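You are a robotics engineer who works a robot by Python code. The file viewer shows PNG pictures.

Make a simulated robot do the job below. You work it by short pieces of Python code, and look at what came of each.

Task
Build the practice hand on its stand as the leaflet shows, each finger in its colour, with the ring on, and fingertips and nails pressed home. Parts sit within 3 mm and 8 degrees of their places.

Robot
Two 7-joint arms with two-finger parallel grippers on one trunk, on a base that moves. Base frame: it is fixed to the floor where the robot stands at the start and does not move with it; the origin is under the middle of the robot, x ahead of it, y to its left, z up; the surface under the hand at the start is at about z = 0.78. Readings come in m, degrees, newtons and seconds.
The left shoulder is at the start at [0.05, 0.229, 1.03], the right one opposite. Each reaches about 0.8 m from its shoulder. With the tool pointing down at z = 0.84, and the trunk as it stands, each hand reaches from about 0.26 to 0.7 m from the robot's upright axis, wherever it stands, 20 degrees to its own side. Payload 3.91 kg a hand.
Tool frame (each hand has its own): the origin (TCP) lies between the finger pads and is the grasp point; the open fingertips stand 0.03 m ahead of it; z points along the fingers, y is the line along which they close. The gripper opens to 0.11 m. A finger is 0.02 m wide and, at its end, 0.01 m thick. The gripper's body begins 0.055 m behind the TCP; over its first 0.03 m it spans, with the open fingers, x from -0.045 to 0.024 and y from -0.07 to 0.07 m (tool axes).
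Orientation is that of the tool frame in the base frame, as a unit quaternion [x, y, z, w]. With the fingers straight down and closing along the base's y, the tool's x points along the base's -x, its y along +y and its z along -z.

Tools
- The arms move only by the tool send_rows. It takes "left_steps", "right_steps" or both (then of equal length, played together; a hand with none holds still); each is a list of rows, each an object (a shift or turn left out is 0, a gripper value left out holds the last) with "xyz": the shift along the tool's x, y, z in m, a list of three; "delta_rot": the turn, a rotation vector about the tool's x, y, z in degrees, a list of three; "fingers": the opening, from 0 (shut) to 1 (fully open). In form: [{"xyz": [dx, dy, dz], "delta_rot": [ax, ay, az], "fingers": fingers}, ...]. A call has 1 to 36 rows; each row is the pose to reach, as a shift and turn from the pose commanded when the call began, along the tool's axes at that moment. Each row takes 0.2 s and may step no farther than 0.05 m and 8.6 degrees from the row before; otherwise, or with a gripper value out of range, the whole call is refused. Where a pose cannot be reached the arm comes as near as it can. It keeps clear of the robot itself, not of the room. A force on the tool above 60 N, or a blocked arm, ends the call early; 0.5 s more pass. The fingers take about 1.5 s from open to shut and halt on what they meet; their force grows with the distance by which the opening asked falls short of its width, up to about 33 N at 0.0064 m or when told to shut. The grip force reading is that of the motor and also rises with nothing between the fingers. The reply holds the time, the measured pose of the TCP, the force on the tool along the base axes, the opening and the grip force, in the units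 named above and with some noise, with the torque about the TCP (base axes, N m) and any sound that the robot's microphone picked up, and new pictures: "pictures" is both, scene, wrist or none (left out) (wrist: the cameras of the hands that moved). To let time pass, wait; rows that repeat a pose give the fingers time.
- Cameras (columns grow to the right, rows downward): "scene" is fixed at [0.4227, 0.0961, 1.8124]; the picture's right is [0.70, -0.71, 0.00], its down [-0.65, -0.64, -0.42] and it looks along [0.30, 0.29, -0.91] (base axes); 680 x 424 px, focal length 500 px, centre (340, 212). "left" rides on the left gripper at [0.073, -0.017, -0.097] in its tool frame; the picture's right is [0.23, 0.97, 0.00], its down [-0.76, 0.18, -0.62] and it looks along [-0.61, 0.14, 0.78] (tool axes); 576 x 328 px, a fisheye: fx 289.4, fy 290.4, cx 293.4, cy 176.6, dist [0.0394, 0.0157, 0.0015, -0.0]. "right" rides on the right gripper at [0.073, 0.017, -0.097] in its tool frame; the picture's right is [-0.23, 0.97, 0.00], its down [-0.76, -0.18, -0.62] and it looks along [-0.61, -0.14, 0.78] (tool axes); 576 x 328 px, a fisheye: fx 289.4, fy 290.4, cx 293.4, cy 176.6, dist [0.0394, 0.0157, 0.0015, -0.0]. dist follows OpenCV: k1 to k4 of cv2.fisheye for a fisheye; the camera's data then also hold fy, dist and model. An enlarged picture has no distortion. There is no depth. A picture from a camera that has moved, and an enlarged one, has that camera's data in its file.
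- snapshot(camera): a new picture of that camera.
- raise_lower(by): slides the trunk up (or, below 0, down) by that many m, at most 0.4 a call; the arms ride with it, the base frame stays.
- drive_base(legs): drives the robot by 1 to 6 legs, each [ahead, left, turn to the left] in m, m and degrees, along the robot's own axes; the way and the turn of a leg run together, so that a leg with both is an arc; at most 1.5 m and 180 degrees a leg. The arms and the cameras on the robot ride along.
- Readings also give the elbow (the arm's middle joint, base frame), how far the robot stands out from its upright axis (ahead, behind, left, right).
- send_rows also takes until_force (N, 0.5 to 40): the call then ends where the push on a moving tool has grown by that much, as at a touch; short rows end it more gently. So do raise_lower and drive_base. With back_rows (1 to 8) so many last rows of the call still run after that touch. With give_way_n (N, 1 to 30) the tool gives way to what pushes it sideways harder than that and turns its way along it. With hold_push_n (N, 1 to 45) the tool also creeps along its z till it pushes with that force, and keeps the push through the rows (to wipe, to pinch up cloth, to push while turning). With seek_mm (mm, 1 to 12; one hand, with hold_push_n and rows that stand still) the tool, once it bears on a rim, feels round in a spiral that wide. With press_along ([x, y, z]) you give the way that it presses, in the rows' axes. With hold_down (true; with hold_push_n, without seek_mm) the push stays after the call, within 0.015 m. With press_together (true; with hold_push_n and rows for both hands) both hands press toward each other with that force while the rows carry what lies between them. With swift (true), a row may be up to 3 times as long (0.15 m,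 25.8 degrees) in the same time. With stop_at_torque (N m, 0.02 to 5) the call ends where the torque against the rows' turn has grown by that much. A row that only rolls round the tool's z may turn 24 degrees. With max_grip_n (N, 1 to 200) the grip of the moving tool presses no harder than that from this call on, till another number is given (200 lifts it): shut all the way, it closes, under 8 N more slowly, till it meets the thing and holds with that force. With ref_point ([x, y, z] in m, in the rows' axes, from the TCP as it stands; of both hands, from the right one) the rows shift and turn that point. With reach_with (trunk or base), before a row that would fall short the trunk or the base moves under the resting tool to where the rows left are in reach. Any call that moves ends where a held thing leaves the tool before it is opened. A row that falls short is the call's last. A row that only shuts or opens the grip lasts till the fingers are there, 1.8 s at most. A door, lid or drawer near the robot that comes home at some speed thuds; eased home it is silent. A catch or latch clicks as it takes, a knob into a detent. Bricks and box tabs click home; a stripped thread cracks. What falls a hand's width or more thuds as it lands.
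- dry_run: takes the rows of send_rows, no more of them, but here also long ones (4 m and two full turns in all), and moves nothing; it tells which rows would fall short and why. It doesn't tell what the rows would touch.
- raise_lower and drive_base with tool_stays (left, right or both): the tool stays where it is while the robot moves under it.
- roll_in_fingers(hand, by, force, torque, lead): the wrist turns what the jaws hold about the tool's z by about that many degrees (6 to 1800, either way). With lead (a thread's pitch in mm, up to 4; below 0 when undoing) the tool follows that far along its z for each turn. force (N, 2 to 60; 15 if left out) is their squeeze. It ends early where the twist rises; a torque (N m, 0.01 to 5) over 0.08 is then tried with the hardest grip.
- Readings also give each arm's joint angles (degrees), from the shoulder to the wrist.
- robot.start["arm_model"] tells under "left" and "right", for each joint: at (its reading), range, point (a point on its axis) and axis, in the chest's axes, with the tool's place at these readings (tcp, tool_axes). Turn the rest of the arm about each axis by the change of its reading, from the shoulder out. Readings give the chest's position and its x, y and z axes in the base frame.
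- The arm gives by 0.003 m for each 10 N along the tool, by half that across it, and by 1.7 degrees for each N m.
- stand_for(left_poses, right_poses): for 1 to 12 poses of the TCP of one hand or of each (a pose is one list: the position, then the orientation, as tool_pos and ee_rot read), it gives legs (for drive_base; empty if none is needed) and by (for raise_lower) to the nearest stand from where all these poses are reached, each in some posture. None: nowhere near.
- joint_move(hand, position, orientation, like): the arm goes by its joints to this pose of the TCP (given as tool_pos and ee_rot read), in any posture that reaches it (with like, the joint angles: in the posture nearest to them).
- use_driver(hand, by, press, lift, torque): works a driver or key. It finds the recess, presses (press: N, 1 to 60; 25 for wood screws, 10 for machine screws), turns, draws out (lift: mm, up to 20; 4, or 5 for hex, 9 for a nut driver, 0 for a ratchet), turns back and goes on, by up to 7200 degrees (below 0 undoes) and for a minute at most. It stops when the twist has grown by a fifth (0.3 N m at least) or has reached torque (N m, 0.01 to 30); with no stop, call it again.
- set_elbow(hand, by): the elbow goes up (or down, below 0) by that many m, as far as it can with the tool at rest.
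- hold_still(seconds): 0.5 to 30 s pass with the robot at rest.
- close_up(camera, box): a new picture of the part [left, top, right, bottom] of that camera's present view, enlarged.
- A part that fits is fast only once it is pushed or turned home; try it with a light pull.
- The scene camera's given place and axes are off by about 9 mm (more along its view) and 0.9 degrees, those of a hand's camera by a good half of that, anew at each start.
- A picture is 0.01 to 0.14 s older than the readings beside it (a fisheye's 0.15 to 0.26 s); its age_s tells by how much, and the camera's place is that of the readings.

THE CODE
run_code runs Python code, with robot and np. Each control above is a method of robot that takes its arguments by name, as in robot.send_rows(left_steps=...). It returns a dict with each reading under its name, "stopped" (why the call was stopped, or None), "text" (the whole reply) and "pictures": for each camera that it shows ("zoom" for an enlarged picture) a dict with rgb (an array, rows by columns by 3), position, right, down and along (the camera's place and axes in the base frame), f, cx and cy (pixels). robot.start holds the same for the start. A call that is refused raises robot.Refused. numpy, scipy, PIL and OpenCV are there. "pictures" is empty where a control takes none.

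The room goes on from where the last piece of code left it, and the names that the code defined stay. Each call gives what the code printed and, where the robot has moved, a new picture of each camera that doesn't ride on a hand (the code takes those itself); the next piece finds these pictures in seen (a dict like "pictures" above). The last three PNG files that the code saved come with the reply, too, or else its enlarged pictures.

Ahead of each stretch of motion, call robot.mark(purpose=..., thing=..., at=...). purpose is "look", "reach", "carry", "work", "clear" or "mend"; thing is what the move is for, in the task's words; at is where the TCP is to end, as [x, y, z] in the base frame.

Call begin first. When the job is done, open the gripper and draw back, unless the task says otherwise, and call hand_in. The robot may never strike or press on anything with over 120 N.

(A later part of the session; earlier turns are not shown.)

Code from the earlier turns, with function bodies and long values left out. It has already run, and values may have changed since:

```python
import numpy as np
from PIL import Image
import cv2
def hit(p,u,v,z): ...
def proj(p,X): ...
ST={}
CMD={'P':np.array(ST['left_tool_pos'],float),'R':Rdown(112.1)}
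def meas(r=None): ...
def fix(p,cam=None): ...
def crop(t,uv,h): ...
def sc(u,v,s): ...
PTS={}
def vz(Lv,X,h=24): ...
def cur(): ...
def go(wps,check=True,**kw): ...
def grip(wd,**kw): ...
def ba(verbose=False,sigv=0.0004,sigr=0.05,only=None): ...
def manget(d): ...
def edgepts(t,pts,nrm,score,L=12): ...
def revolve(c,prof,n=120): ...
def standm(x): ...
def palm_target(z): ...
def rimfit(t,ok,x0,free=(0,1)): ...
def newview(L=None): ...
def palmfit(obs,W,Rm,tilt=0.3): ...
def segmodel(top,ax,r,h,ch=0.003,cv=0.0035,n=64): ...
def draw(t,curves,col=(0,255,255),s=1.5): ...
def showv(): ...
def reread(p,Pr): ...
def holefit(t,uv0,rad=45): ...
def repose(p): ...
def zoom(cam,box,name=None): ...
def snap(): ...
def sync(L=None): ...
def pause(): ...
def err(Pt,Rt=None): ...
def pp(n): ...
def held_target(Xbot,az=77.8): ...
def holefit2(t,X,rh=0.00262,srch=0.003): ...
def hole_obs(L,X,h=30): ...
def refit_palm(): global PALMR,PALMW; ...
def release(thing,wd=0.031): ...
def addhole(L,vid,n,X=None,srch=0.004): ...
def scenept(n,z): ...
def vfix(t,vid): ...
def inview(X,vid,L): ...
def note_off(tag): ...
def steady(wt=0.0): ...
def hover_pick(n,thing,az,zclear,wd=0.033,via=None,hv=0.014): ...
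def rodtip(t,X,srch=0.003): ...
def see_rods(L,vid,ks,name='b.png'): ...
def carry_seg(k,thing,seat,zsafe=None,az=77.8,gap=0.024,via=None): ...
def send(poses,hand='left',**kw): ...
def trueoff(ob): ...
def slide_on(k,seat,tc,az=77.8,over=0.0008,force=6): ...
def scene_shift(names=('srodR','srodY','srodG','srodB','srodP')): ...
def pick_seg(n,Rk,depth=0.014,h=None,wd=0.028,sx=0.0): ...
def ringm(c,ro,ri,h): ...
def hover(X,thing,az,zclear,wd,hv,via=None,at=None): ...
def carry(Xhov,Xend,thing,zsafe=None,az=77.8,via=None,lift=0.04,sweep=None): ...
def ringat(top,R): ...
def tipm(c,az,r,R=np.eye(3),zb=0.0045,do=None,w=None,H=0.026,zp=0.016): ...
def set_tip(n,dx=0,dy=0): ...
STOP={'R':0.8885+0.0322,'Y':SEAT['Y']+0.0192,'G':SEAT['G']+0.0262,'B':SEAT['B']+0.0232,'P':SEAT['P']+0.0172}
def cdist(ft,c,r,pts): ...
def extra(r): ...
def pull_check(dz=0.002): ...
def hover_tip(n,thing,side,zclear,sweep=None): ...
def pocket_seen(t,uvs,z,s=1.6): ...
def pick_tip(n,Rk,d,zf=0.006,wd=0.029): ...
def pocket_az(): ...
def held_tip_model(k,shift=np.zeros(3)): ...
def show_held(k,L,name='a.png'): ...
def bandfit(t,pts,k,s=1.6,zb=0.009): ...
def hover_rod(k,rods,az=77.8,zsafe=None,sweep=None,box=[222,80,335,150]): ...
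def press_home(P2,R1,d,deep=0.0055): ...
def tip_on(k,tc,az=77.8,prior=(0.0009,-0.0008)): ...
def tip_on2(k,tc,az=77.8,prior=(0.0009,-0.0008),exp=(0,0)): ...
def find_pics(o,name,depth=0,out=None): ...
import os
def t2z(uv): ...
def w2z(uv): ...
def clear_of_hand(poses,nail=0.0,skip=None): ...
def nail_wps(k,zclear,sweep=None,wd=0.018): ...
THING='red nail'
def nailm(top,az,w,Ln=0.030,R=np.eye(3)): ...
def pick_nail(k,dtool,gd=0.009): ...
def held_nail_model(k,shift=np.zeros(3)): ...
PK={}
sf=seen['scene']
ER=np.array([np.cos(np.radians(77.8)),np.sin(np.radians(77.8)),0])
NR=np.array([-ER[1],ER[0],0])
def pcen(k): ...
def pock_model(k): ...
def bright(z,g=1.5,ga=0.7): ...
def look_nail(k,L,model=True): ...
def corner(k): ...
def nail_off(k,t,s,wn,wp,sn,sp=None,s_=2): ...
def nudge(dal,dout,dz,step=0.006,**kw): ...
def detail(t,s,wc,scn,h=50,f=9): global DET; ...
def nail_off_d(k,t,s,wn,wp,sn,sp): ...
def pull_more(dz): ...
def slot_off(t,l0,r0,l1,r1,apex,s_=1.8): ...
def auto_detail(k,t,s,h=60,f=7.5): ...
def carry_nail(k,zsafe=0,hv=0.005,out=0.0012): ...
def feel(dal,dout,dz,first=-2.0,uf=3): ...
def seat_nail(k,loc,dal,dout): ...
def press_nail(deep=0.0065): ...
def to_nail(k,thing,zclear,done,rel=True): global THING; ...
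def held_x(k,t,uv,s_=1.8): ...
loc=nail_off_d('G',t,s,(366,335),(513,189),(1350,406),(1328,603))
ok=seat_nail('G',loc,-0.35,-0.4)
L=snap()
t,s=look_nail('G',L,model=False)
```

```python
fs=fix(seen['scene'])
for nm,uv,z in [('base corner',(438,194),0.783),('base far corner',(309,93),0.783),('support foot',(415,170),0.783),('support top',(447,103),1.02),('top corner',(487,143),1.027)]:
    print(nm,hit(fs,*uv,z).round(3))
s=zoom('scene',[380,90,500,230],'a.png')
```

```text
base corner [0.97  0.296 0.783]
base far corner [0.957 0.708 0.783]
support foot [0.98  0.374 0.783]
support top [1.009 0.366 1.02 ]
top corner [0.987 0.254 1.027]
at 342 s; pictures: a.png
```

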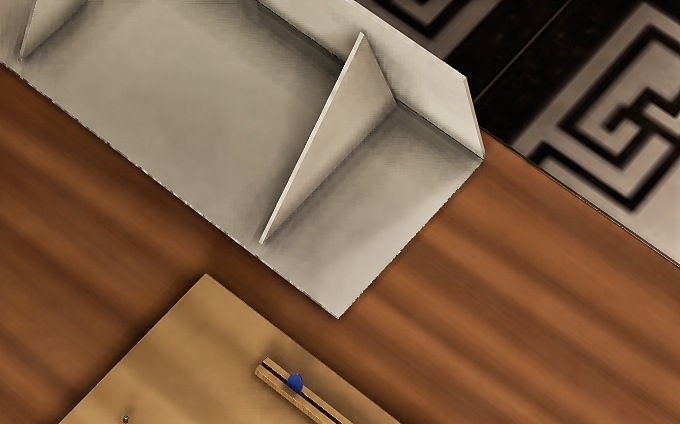

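```python
L,t=to_nail('B','blue nail',1.104,'G')
```

```text
stop None t 342.5 pos [0.7698 0.6046 1.0714] F [-0.6, 0.5, 0.4] M [-0.04, 0.0, 0.03] w 0.0116 g 0.1
26 (np.float64(11.8), (0, 'Y')) [[0.0, 0.0, 0.015], [0.003, -0.008, 0.029], [0.009, -0.024, 0.022], [0.015, -0.04, 0.015], [0.022, -0.055, 0.008]]
stop None t 347.9 pos [0.896  0.2729 0.8577] F [-0.3, -0.6, -0.6] M [0.0, 0.01, -0.02] w 0.0148 g 0.1
nailhover off [ 2.29 -2.03  0.2 ]
[68.2, 94.7, -86.1, 58.8, 101.3, -75.4, -56.7]
at 348 s; pictures: scene, a.png, b.png
```

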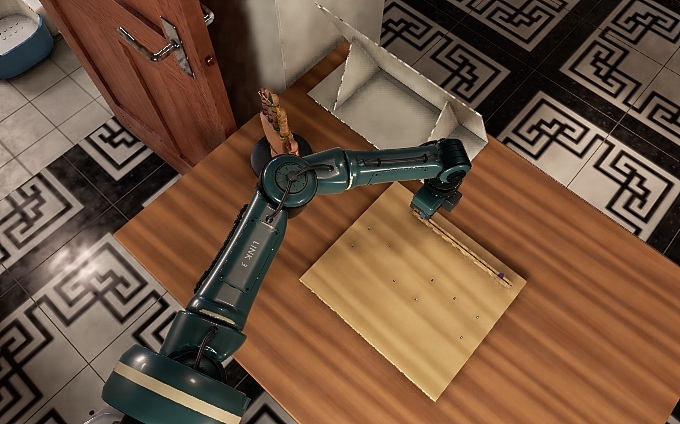

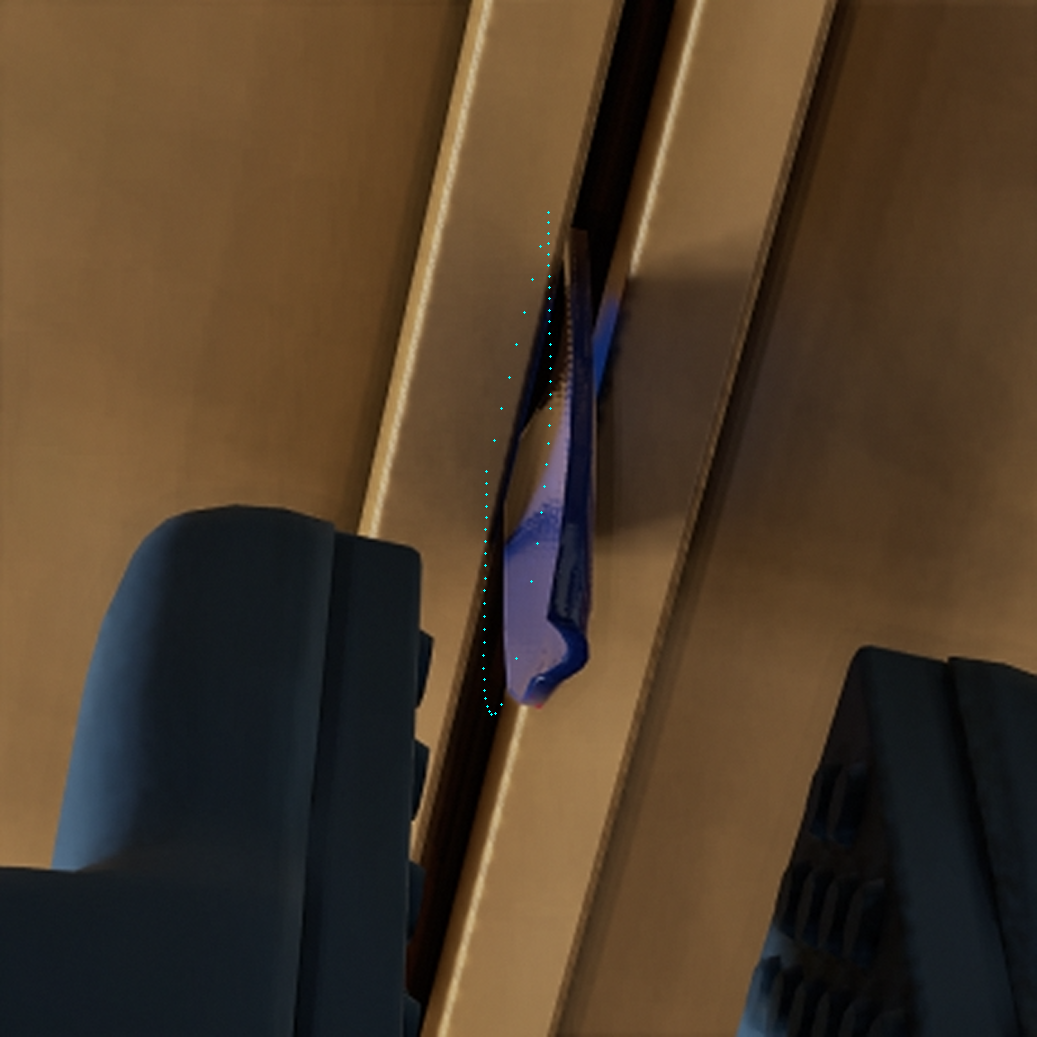

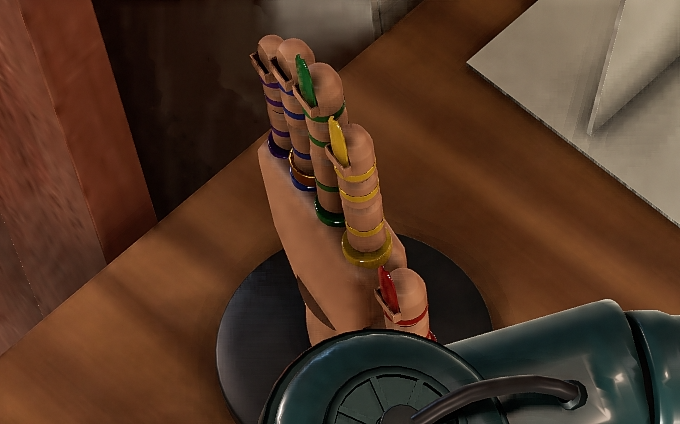

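```python
print(ST['left_elbow'],meas()[0])
dt=slot_off(t,(626,0),(690,0),(423,1036),(367+0,1036),(574,652)) if False else None
ft=fix(t);P,R=meas();T=lambda uv,z:R.T@(hit(ft,*sc(*uv,1.8),z)-P)*1000
print([T(p,0.7955).round(2) for p in [(626,0),(690,0),(430,1010),(418,880),(463,880)]])
dt=slot_off(t,(626,0),(690,0),(478,600),(541,600),(574,652))
```

```text
[0.636, 0.4104, 1.1194] [0.8989 0.274  0.857 ]
[array([20.29, -2.45, 61.35]), array([20.88,  0.1 , 61.35]), array([-28.61,  -0.21,  61.7 ]), array([-21.69,  -2.27,  61.65]), array([-21.21,  -0.19,  61.65])]
slot y -1.21 yaw 0.09 apex x 2.13
at 348 s; pictures: none, as the robot has not moved
```

```python
L=pick_nail('B',dt+[0,0.0004],gd=0.009)
m,b=held_nail_model('B');t=vz(L,b+[0,0,0.012],26);Image.fromarray(draw(t,m,s=1.8)).save('a.png')
```

```text
stop None t 350.0 pos [0.8947 0.276  0.8384] F [1.3, -0.3, -0.2] M [0.01, -0.01, 0.02] w 0.0112 g 0.0
err mm [-3.3  -0.09 -1.4 ] in tool [ 0.06 -3.3   1.4 ] [0.16 0.   0.08]
pick off [-1.   -2.12 -1.2 ]
stop None t 350.5 pos [0.895  0.276  0.8384] F [1.7, 0.2, -0.5] M [-0.01, -0.01, 0.0] w 0.0006 g 33.1
{'top': array([0.0001, 0.    , 0.0186]), 'ax': array([ 0.0042,  0.    , -1.    ]), 'h': 0.031}
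at 351 s; pictures: scene, a.png
```

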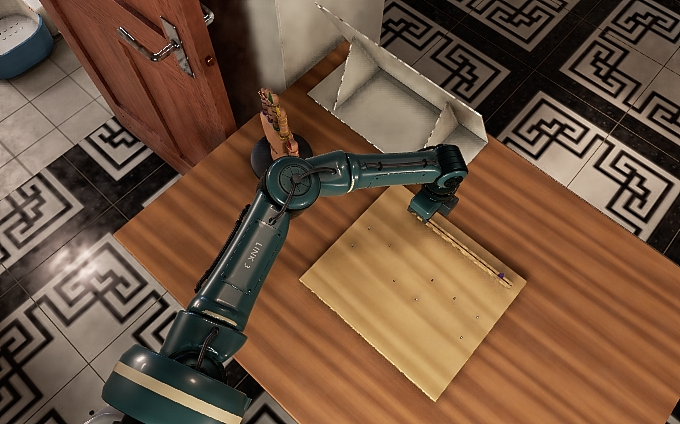

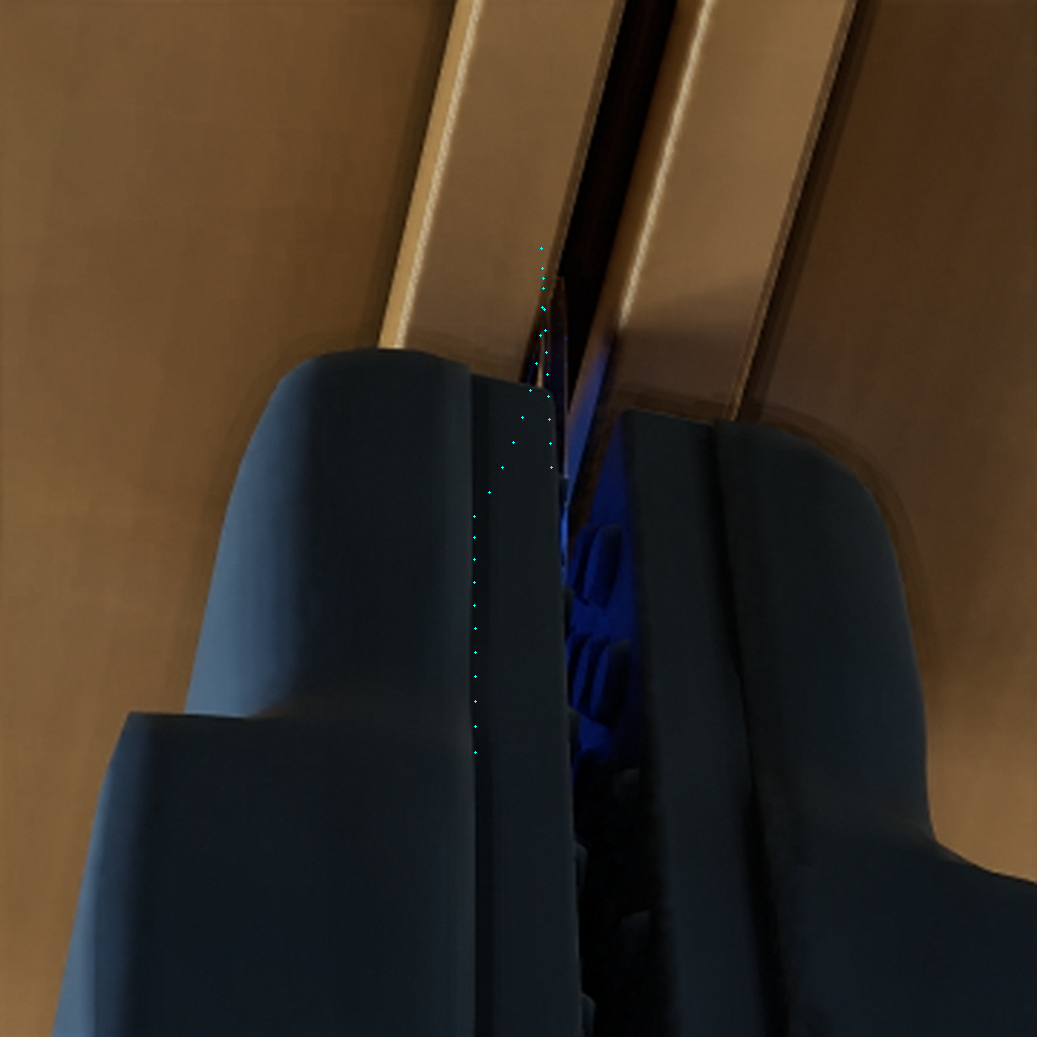

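```python
held_x('B',t,(557,279))
L=carry_nail('B',zsafe=1.116,hv=0.0045);t,s=look_nail('B',L,model=False);auto_detail('B',t,s)
```

```text
corner [ 5.0117  0.4374 49.6562] {'top': array([-0.0011,  0.    ,  0.0186]), 'ax': array([ 0.0042,  0.    , -1.    ]), 'h': 0.031}
33 (np.float64(3.1), (30, 'G')) [[2.3, -5.5, 45.4], [0.3, 0.2, 35.9], [0.2, 0.5, 26.2], [0.2, 0.5, 16.4], [0.2, 0.5, 8.8], [0.2, 0.5, 2.9], [0.2, 0.5, 0.0]]
stop None t 357.4 pos [0.7722 0.6249 1.0692] F [0.4, -0.3, -0.8] M [-0.01, -0.01, -0.01] w 0.0006 g 33.0
err mm [ 0.39 -2.69  1.09] in tool [ 2.55 -0.96 -1.07] [-0.14 -0.11 -0.14]
hov off [ 0.19 -3.19  1.09]
[69.9, 136.2, -70.9, 54.1, 99.3, -102.1, 66.9] [-0.3, -0.5, 0.0]
at 358 s; pictures: scene, a.png, b.png, c.png
```

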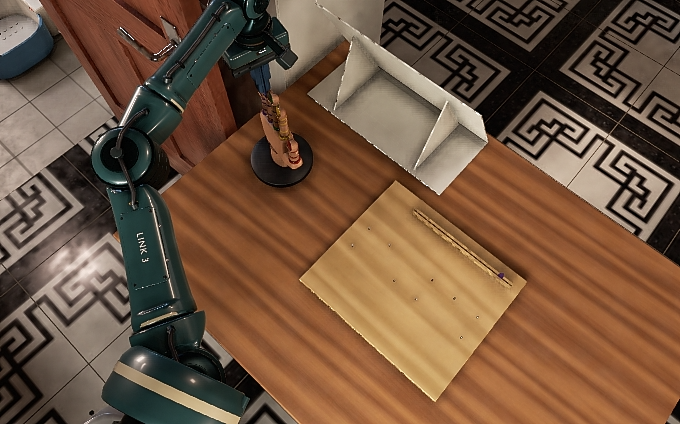

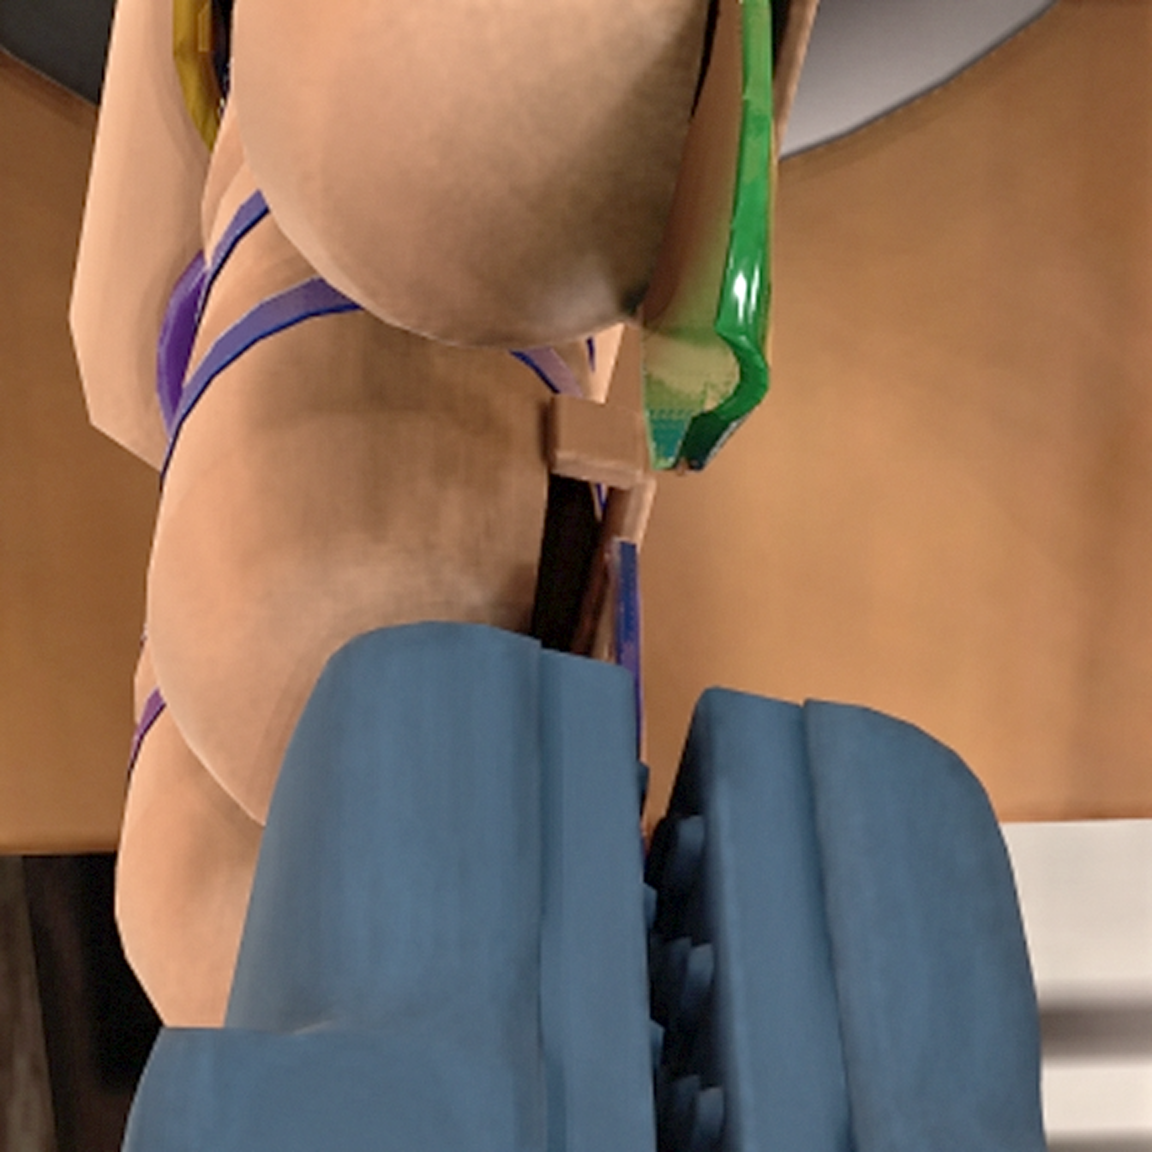

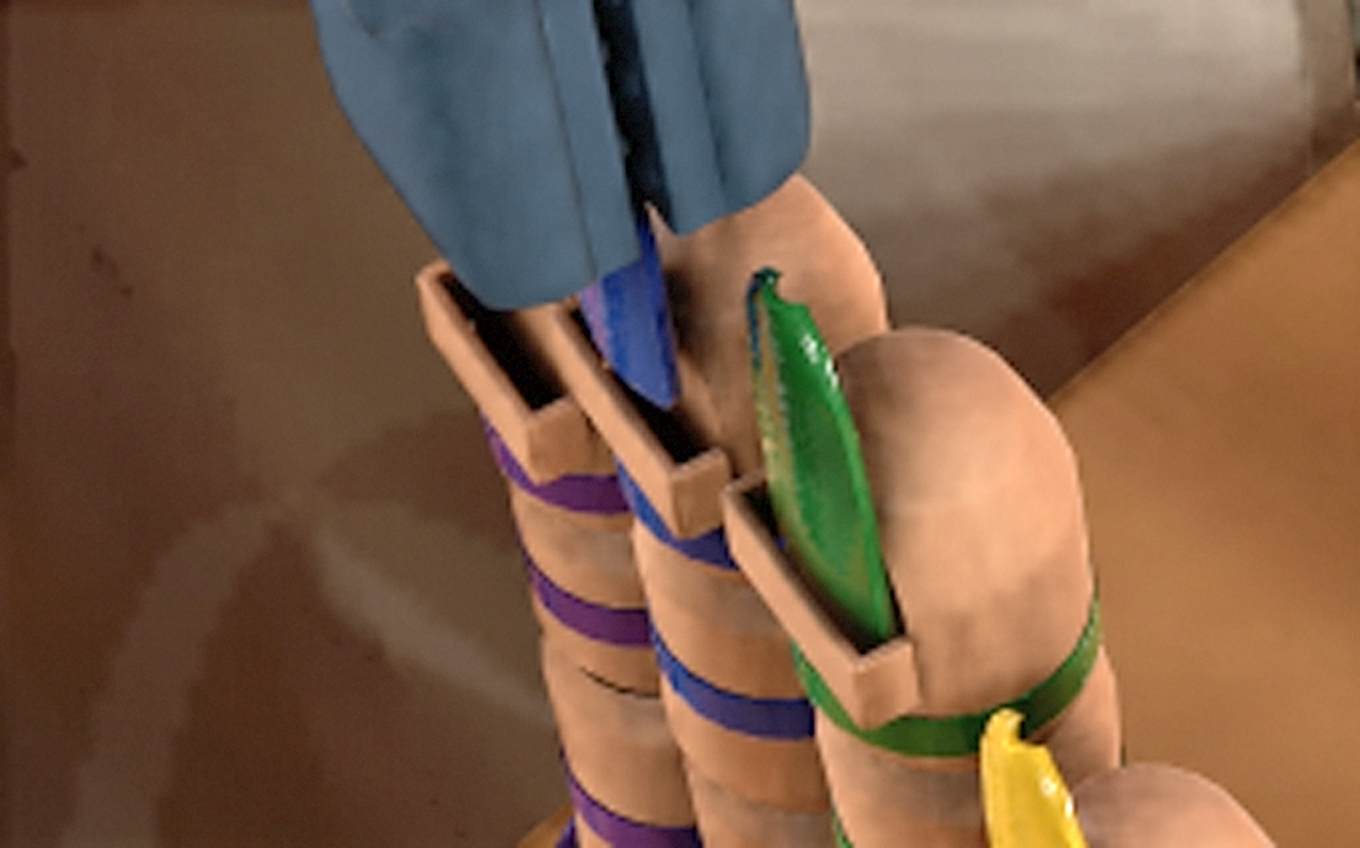

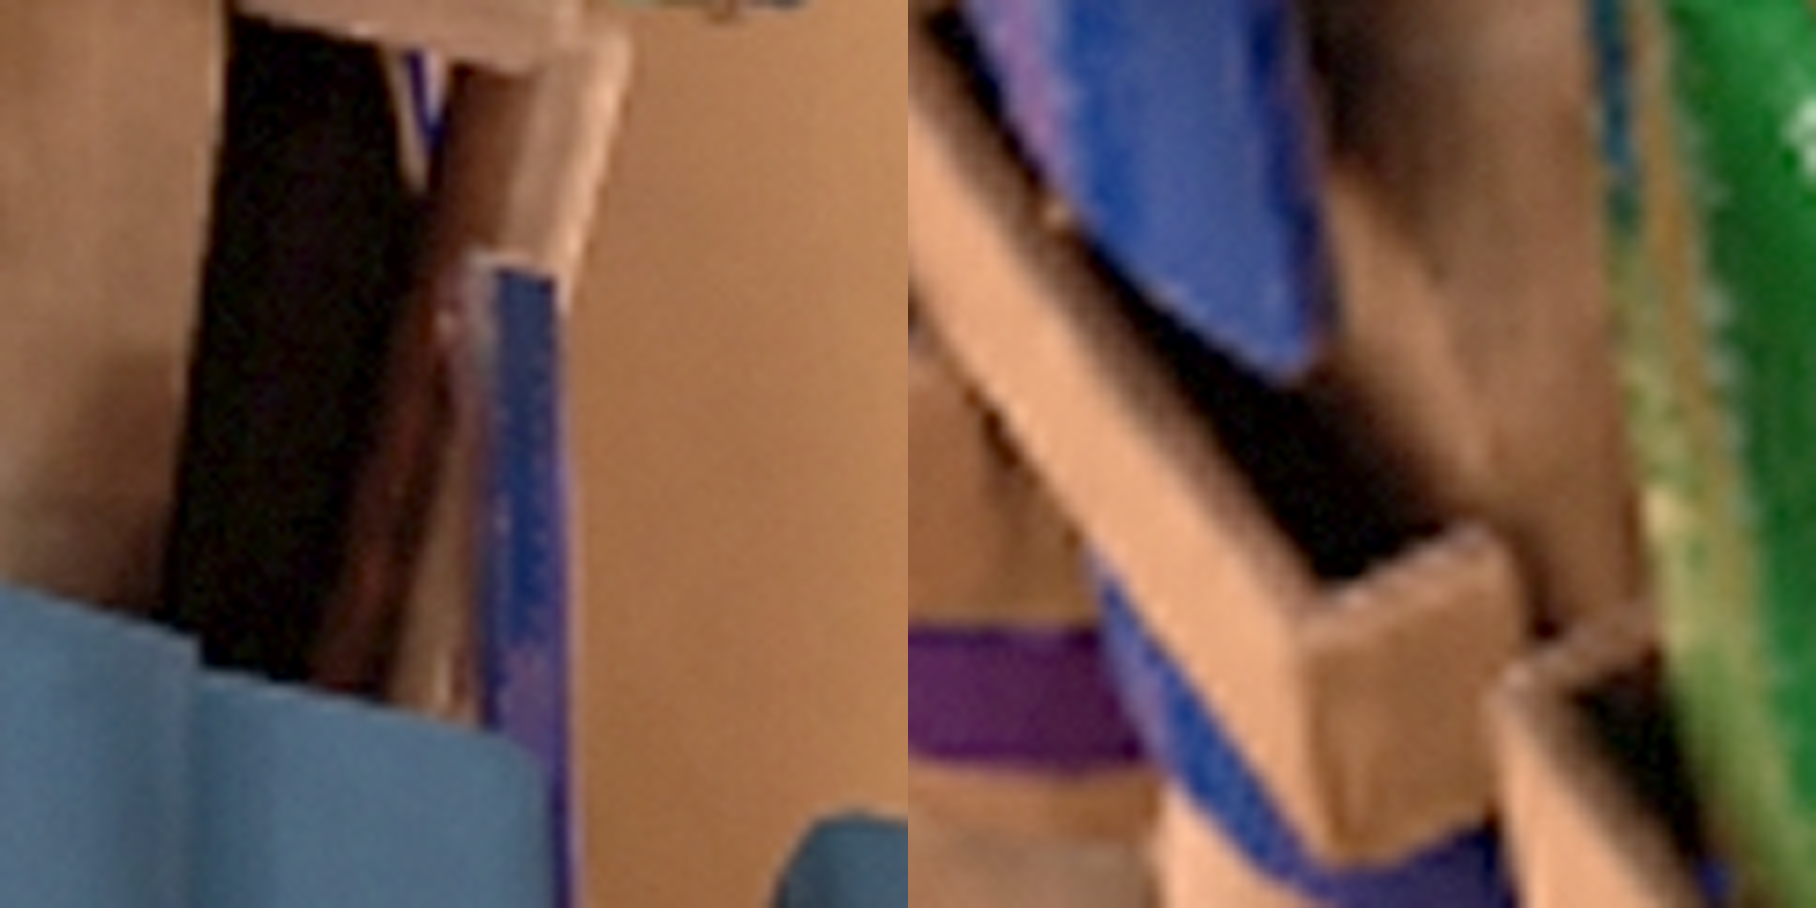

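```python
loc=nail_off_d('B',t,s,(520,260),(540,78),(1313,366),(1330,603))
```

```text
true-read [1.2  0.41 0.  ] true-CMD [ 1.39 -2.78  1.09] res 0.14 corner in tool [ 5.32  0.1  48.93] 
nail corner from pocket corner (along, out, up) [-0.54 -0.37  6.33] want (0.45,-1.7)
   wrist at model z [-0.36 -0.38  5.59]
   scene at model z [ 0.14 -0.52  5.59]
at 358 s; pictures: none, as the robot has not moved
```

```python
def seat_nail(k,loc,dal,dout):
    robot.mark(purpose='work',thing=THING,at=(meas()[0]-[0,0,(loc[2]+5)/1000]).tolist())
    r,e=feel(dal,dout,-(loc[2]+2.8),first=-min(2.0,loc[2]*0.35))
    if 'snap' in str(extra(r)): return pull_more(max(0.0012,(r['left_contact_force'][2]+4)/2000))
    if r['stopped'] or r['left_contact_force'][2]>2.0: print('BLOCKED?');return False
    return press_nail()
ok=seat_nail('B',loc,0.35,-1.4);print(ok)
L=snap();t,s=look_nail('B',L,model=False)
```

```text
stop None t 359.4 pos [0.7748 0.6268 1.0598] F [-0.1, 0.8, -0.1] M [0.04, -0.05, 0.0] w 0.0006 g 33.0
lag along/out/up [ 2.18 -0.82 -0.57] {}
stop stopped in row 5 (left hand): the force on the tool changed by as much as was asked; the commanded pose now lies on the row's line, as far along as the tool got t 360.9 pos [0.7749 0.6276 1.0602] F [1.5, 0.6, 3.2] M [0.01, -0.04, 0.02] w 0.0006 g 32.8
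sank -0.4 snap
pull: rose 2.3 F [-0.5, 0.5, 0.4] {'heard': 'pop'}
False
at 362 s; pictures: scene, a.png, b.png
```

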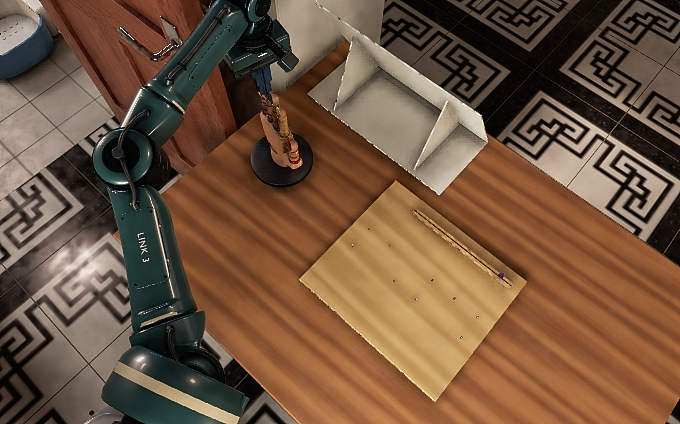

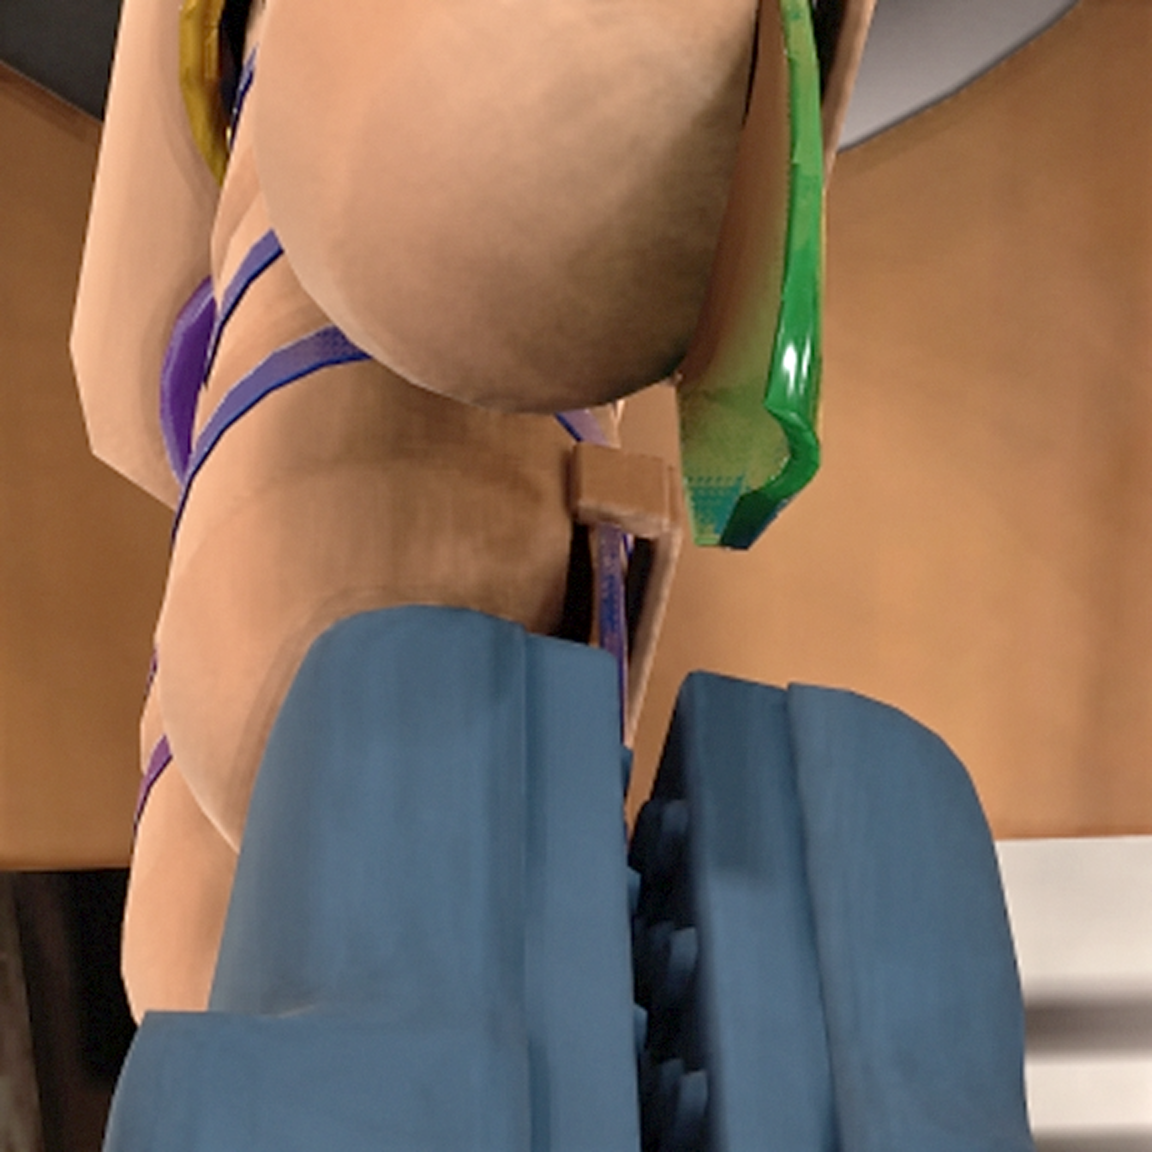

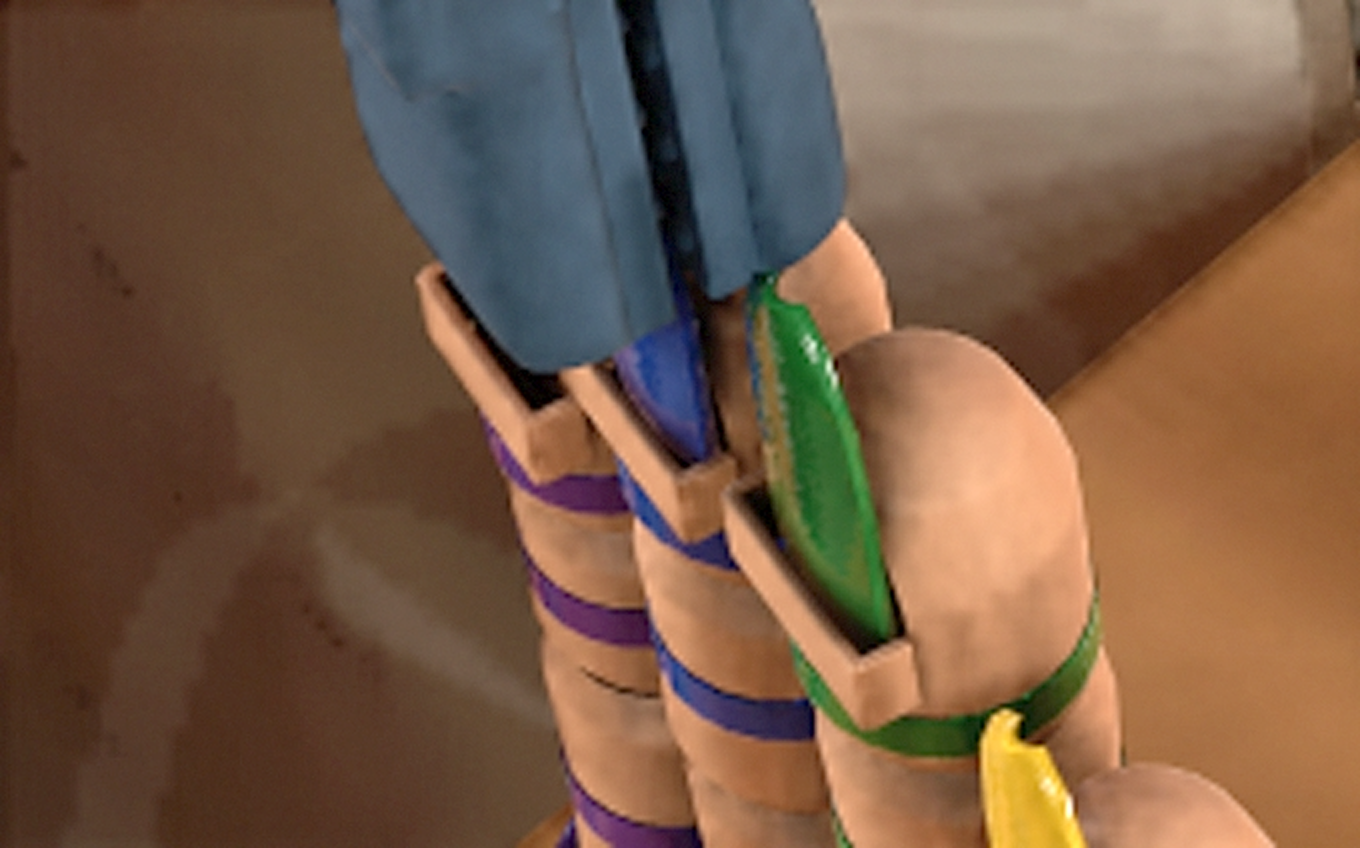

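```python
sync();P,R=cur();robot.mark(purpose='mend',thing=THING,at=(meas()[0]+[0,0,0.006]).tolist())
go([(P+[0,0,0.003],R,None,0.003),(P+ER*0.0005+[0,0,0.0065],R,None,0.003)],blend=0.001,settle=False)
L,vid=pause();note_off('up');t,s=look_nail('B',L,model=False);os.remove('b.png')
def auto_detail(k,t,s,h=60,f=7.5,tr_=(0.0012,-0.0005,0)):
    C=corner(k)+[0,0,0.003]-NR*0.001
    detail(t,s,(proj(fix(t),C-np.array(tr_))+.5)*2,(proj(fix(s),C)+.5)*2,h,f)
auto_detail('B',t,s)
```

```text
stop None t 362.8 pos [0.7746 0.6273 1.0677] F [0.3, 0.2, 0.9] M [0.02, 0.03, 0.0] w 0.0006 g 32.9
up off [ 0.84 -0.32 -0.83]
at 363 s; pictures: scene, a.png, c.png
```

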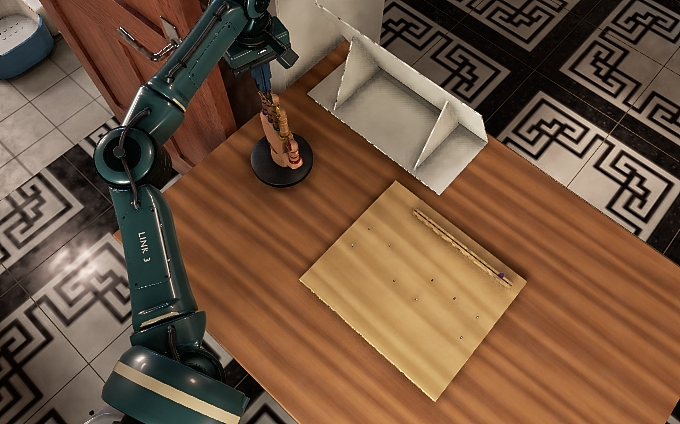

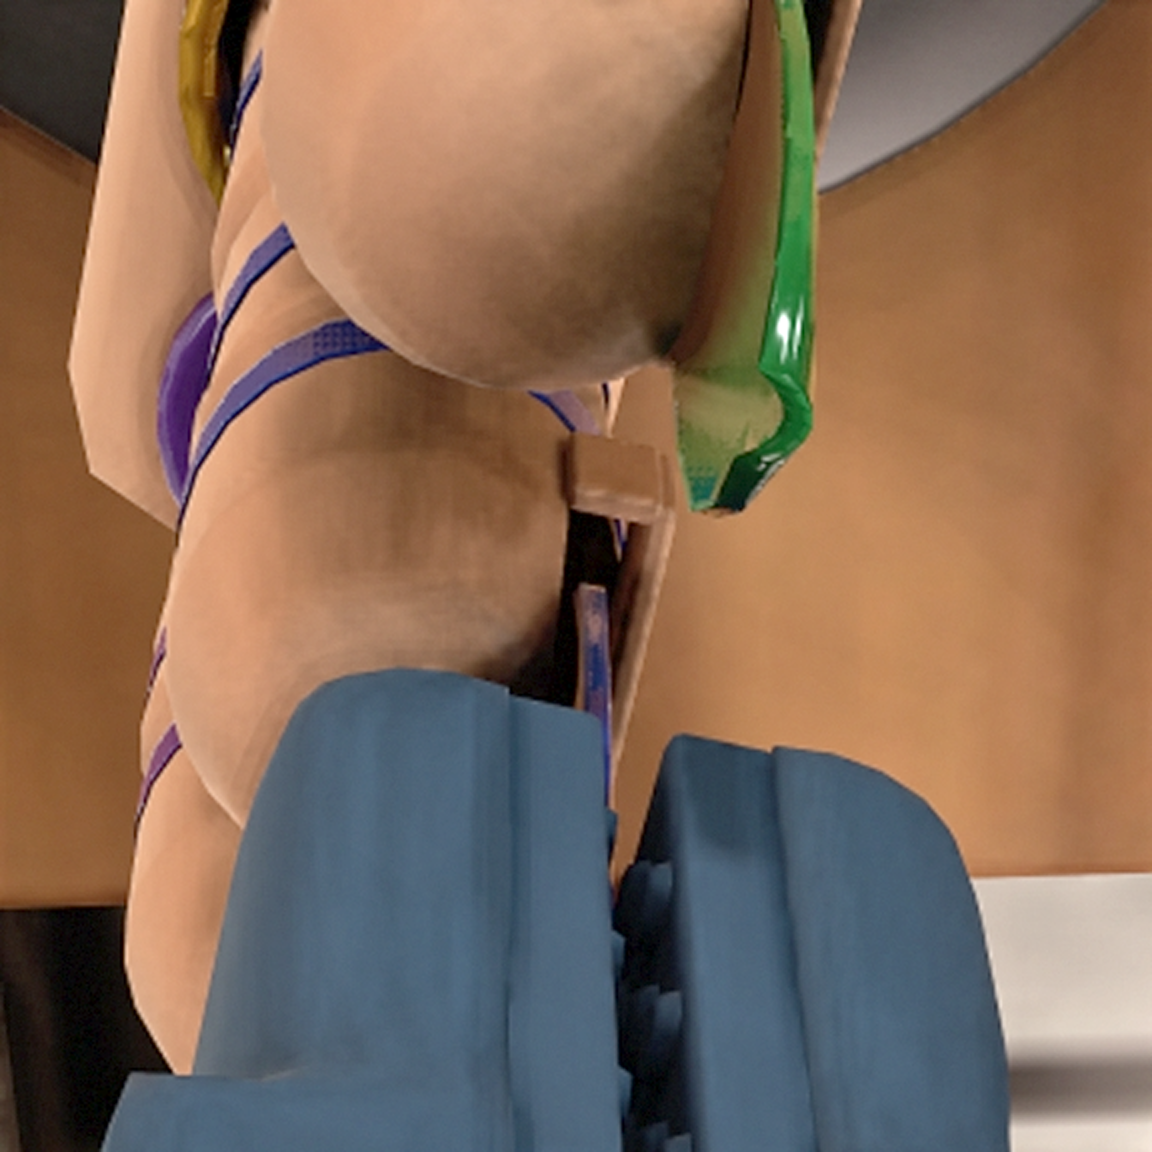

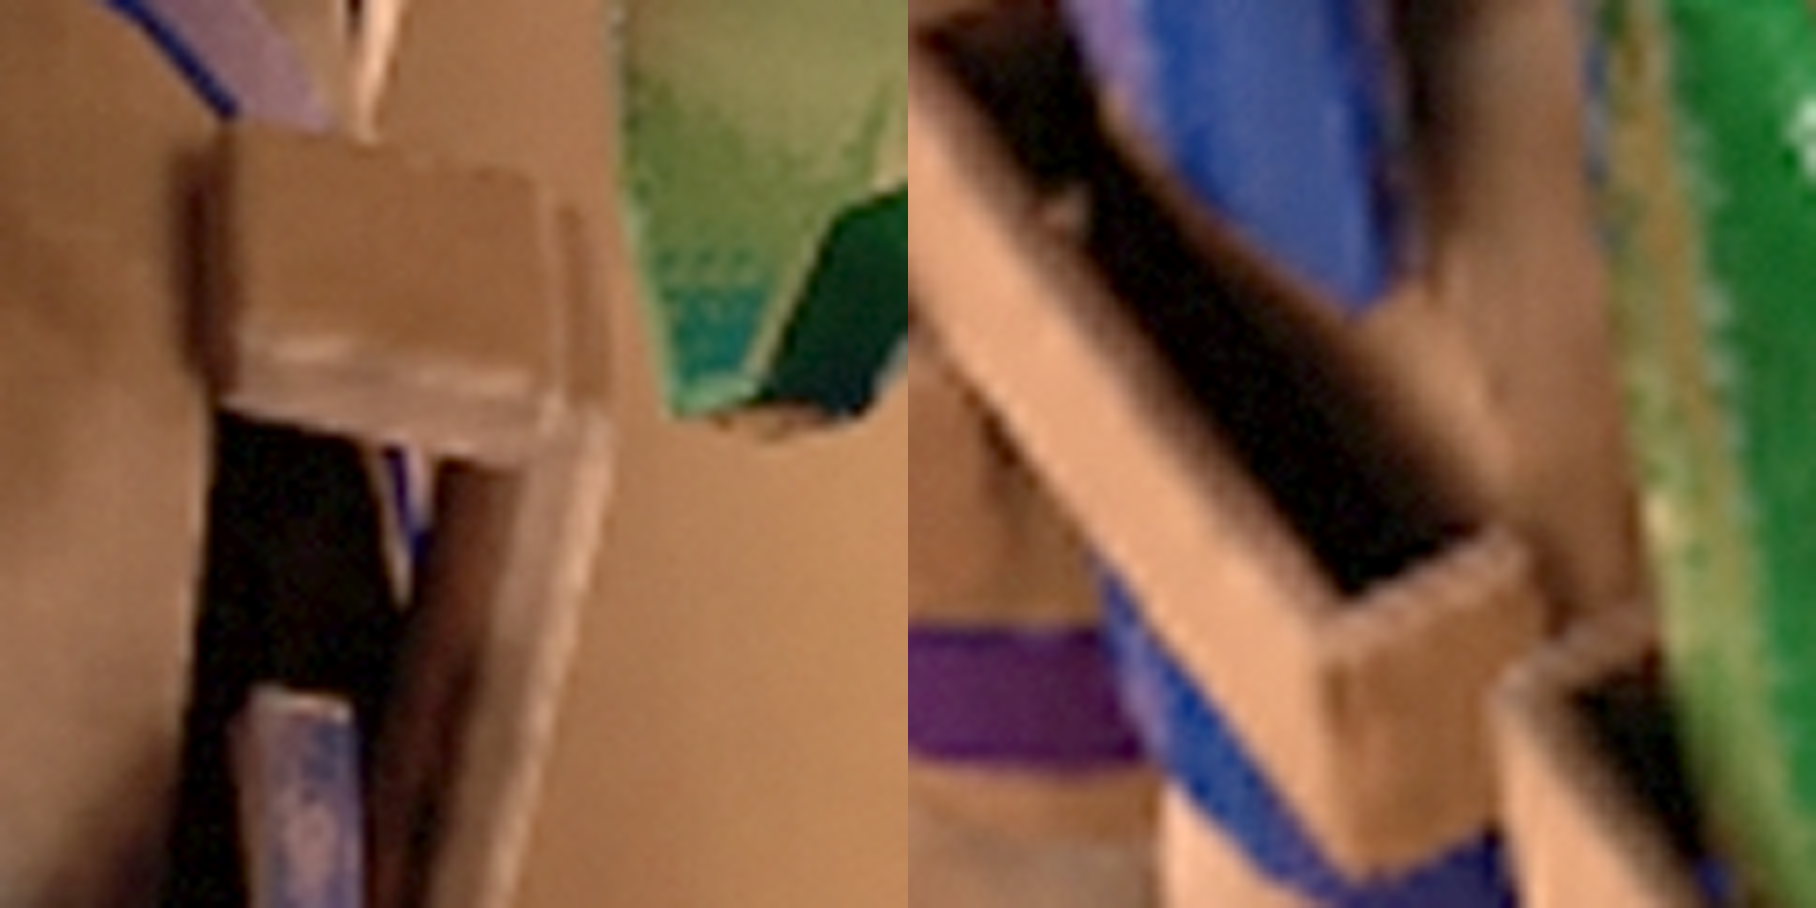

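```python
k='B';c=np.r_[PTS['srod'+k][:2],STOP[k]];uv=proj(fix(sf),c+[-0.005,0.001,0.017]);u,v=int(round(uv[0])),int(round(uv[1]))
z=zoom('scene',[u-20,v-13,u+21,v+13]);A=crop(bright(PK['B']),(360,240),110);B=crop(bright(z),(360,240),110)
ga,gb=A.mean(2),B.mean(2);ov=np.dstack([ga,gb,gb]).astype(np.uint8)
Image.fromarray(np.hstack([cv2.resize(x,None,fx=3,fy=3,interpolation=cv2.INTER_CUBIC) for x in (A,B,ov)])).save('a.png')
loc=nail_off_d('B',t,s,(302,694),(525,473),(1390,303),(1350,617))
```

```text
true-read [ 1.03 -2.37  0.  ] true-CMD [ 1.87 -2.69 -0.83] res 0.24 corner in tool [ 5.48  0.01 48.42] 
nail corner from pocket corner (along, out, up) [ 0.68 -2.13  5.65] want (0.45,-1.7)
   wrist at model z [ 0.99 -2.14  4.38]
   scene at model z [ 1.85 -2.37  4.38]
at 363 s; pictures: a.png
```

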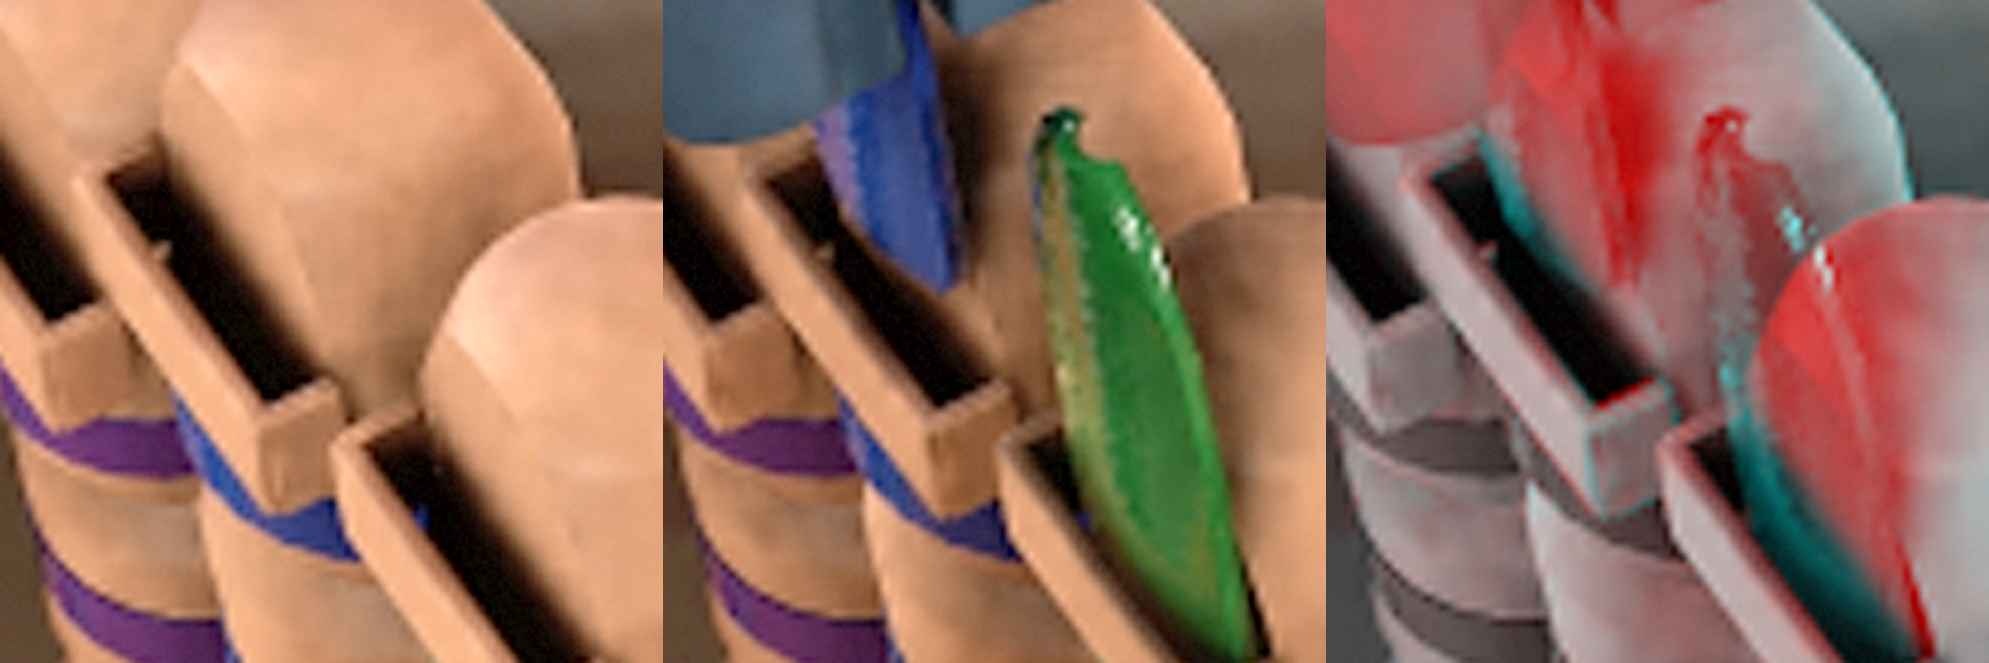

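```python
def soft_pull(fz,want=-1.8):
    z0=meas()[0][2];dz=max(0.0006,(fz+0.8)/3300)
    for i in range(4):
        r=send([(CMD['P']+[0,0,dz],CMD['R'],None)]*3);fz=r['left_contact_force'][2];rose=(meas()[0][2]-z0)*1000
        print('pull',round(dz*1000,2),'rose',round(rose,2),'F',r['left_contact_force'],extra(r))
        if 'pop' in str(extra(r)) or rose>1.5: return False
        if fz<want: return True
        dz=max(0.0005,(fz-want+0.7)/3000)
    return False
def press_nail(deep=0.0065):
    sync();P,R=cur();z0=meas()[0][2]
    r=go([(P-[0,0,deep],R,None,0.002)],settle=False,until_force=8);print('sank',round((z0-meas()[0][2])*1000,2),extra(r).get('heard'))
    if 'snap' not in str(extra(r)): print('NO SNAP');return False
    return soft_pull(r['left_contact_force'][2])
def seat_nail(k,loc,dal,dout):
    robot.mark(purpose='work',thing=THING,at=(meas()[0]-[0,0,(loc[2]+5)/1000]).tolist())
    r,e=feel(dal,dout,-(loc[2]+2.8),first=-min(2.0,loc[2]*0.35))
    if 'snap' in str(extra(r)): return soft_pull(r['left_contact_force'][2])
    if r['stopped'] or r['left_contact_force'][2]>2.0: print('BLOCKED?');return False
    return press_nail()
ok=seat_nail('B',loc,0.1,0.4);print(ok)
L=snap();t,s=look_nail('B',L,model=False)
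```

```text
stop None t 364.7 pos [0.7738 0.628  1.0592] F [0.3, 1.2, 1.7] M [0.0, 0.01, 0.04] w 0.0006 g 33.0
lag along/out/up [-0.4   0.05 -0.65] {}
stop stopped in row 5 (left hand): the force on the tool changed by as much as was asked; the commanded pose now lies on the row's line, as far along as the tool got t 366.2 pos [0.7739 0.6274 1.0595] F [0.3, 0.5, 2.9] M [0.01, -0.08, 0.0] w 0.0006 g 33.2
sank -0.3 snap
pull 1.12 rose 0.1 F [0.7, -0.1, 0.3] {}
pull 0.93 rose 0.2 F [0.4, -0.8, -3.0] {}
True
at 368 s; pictures: scene, a.png, b.png
```

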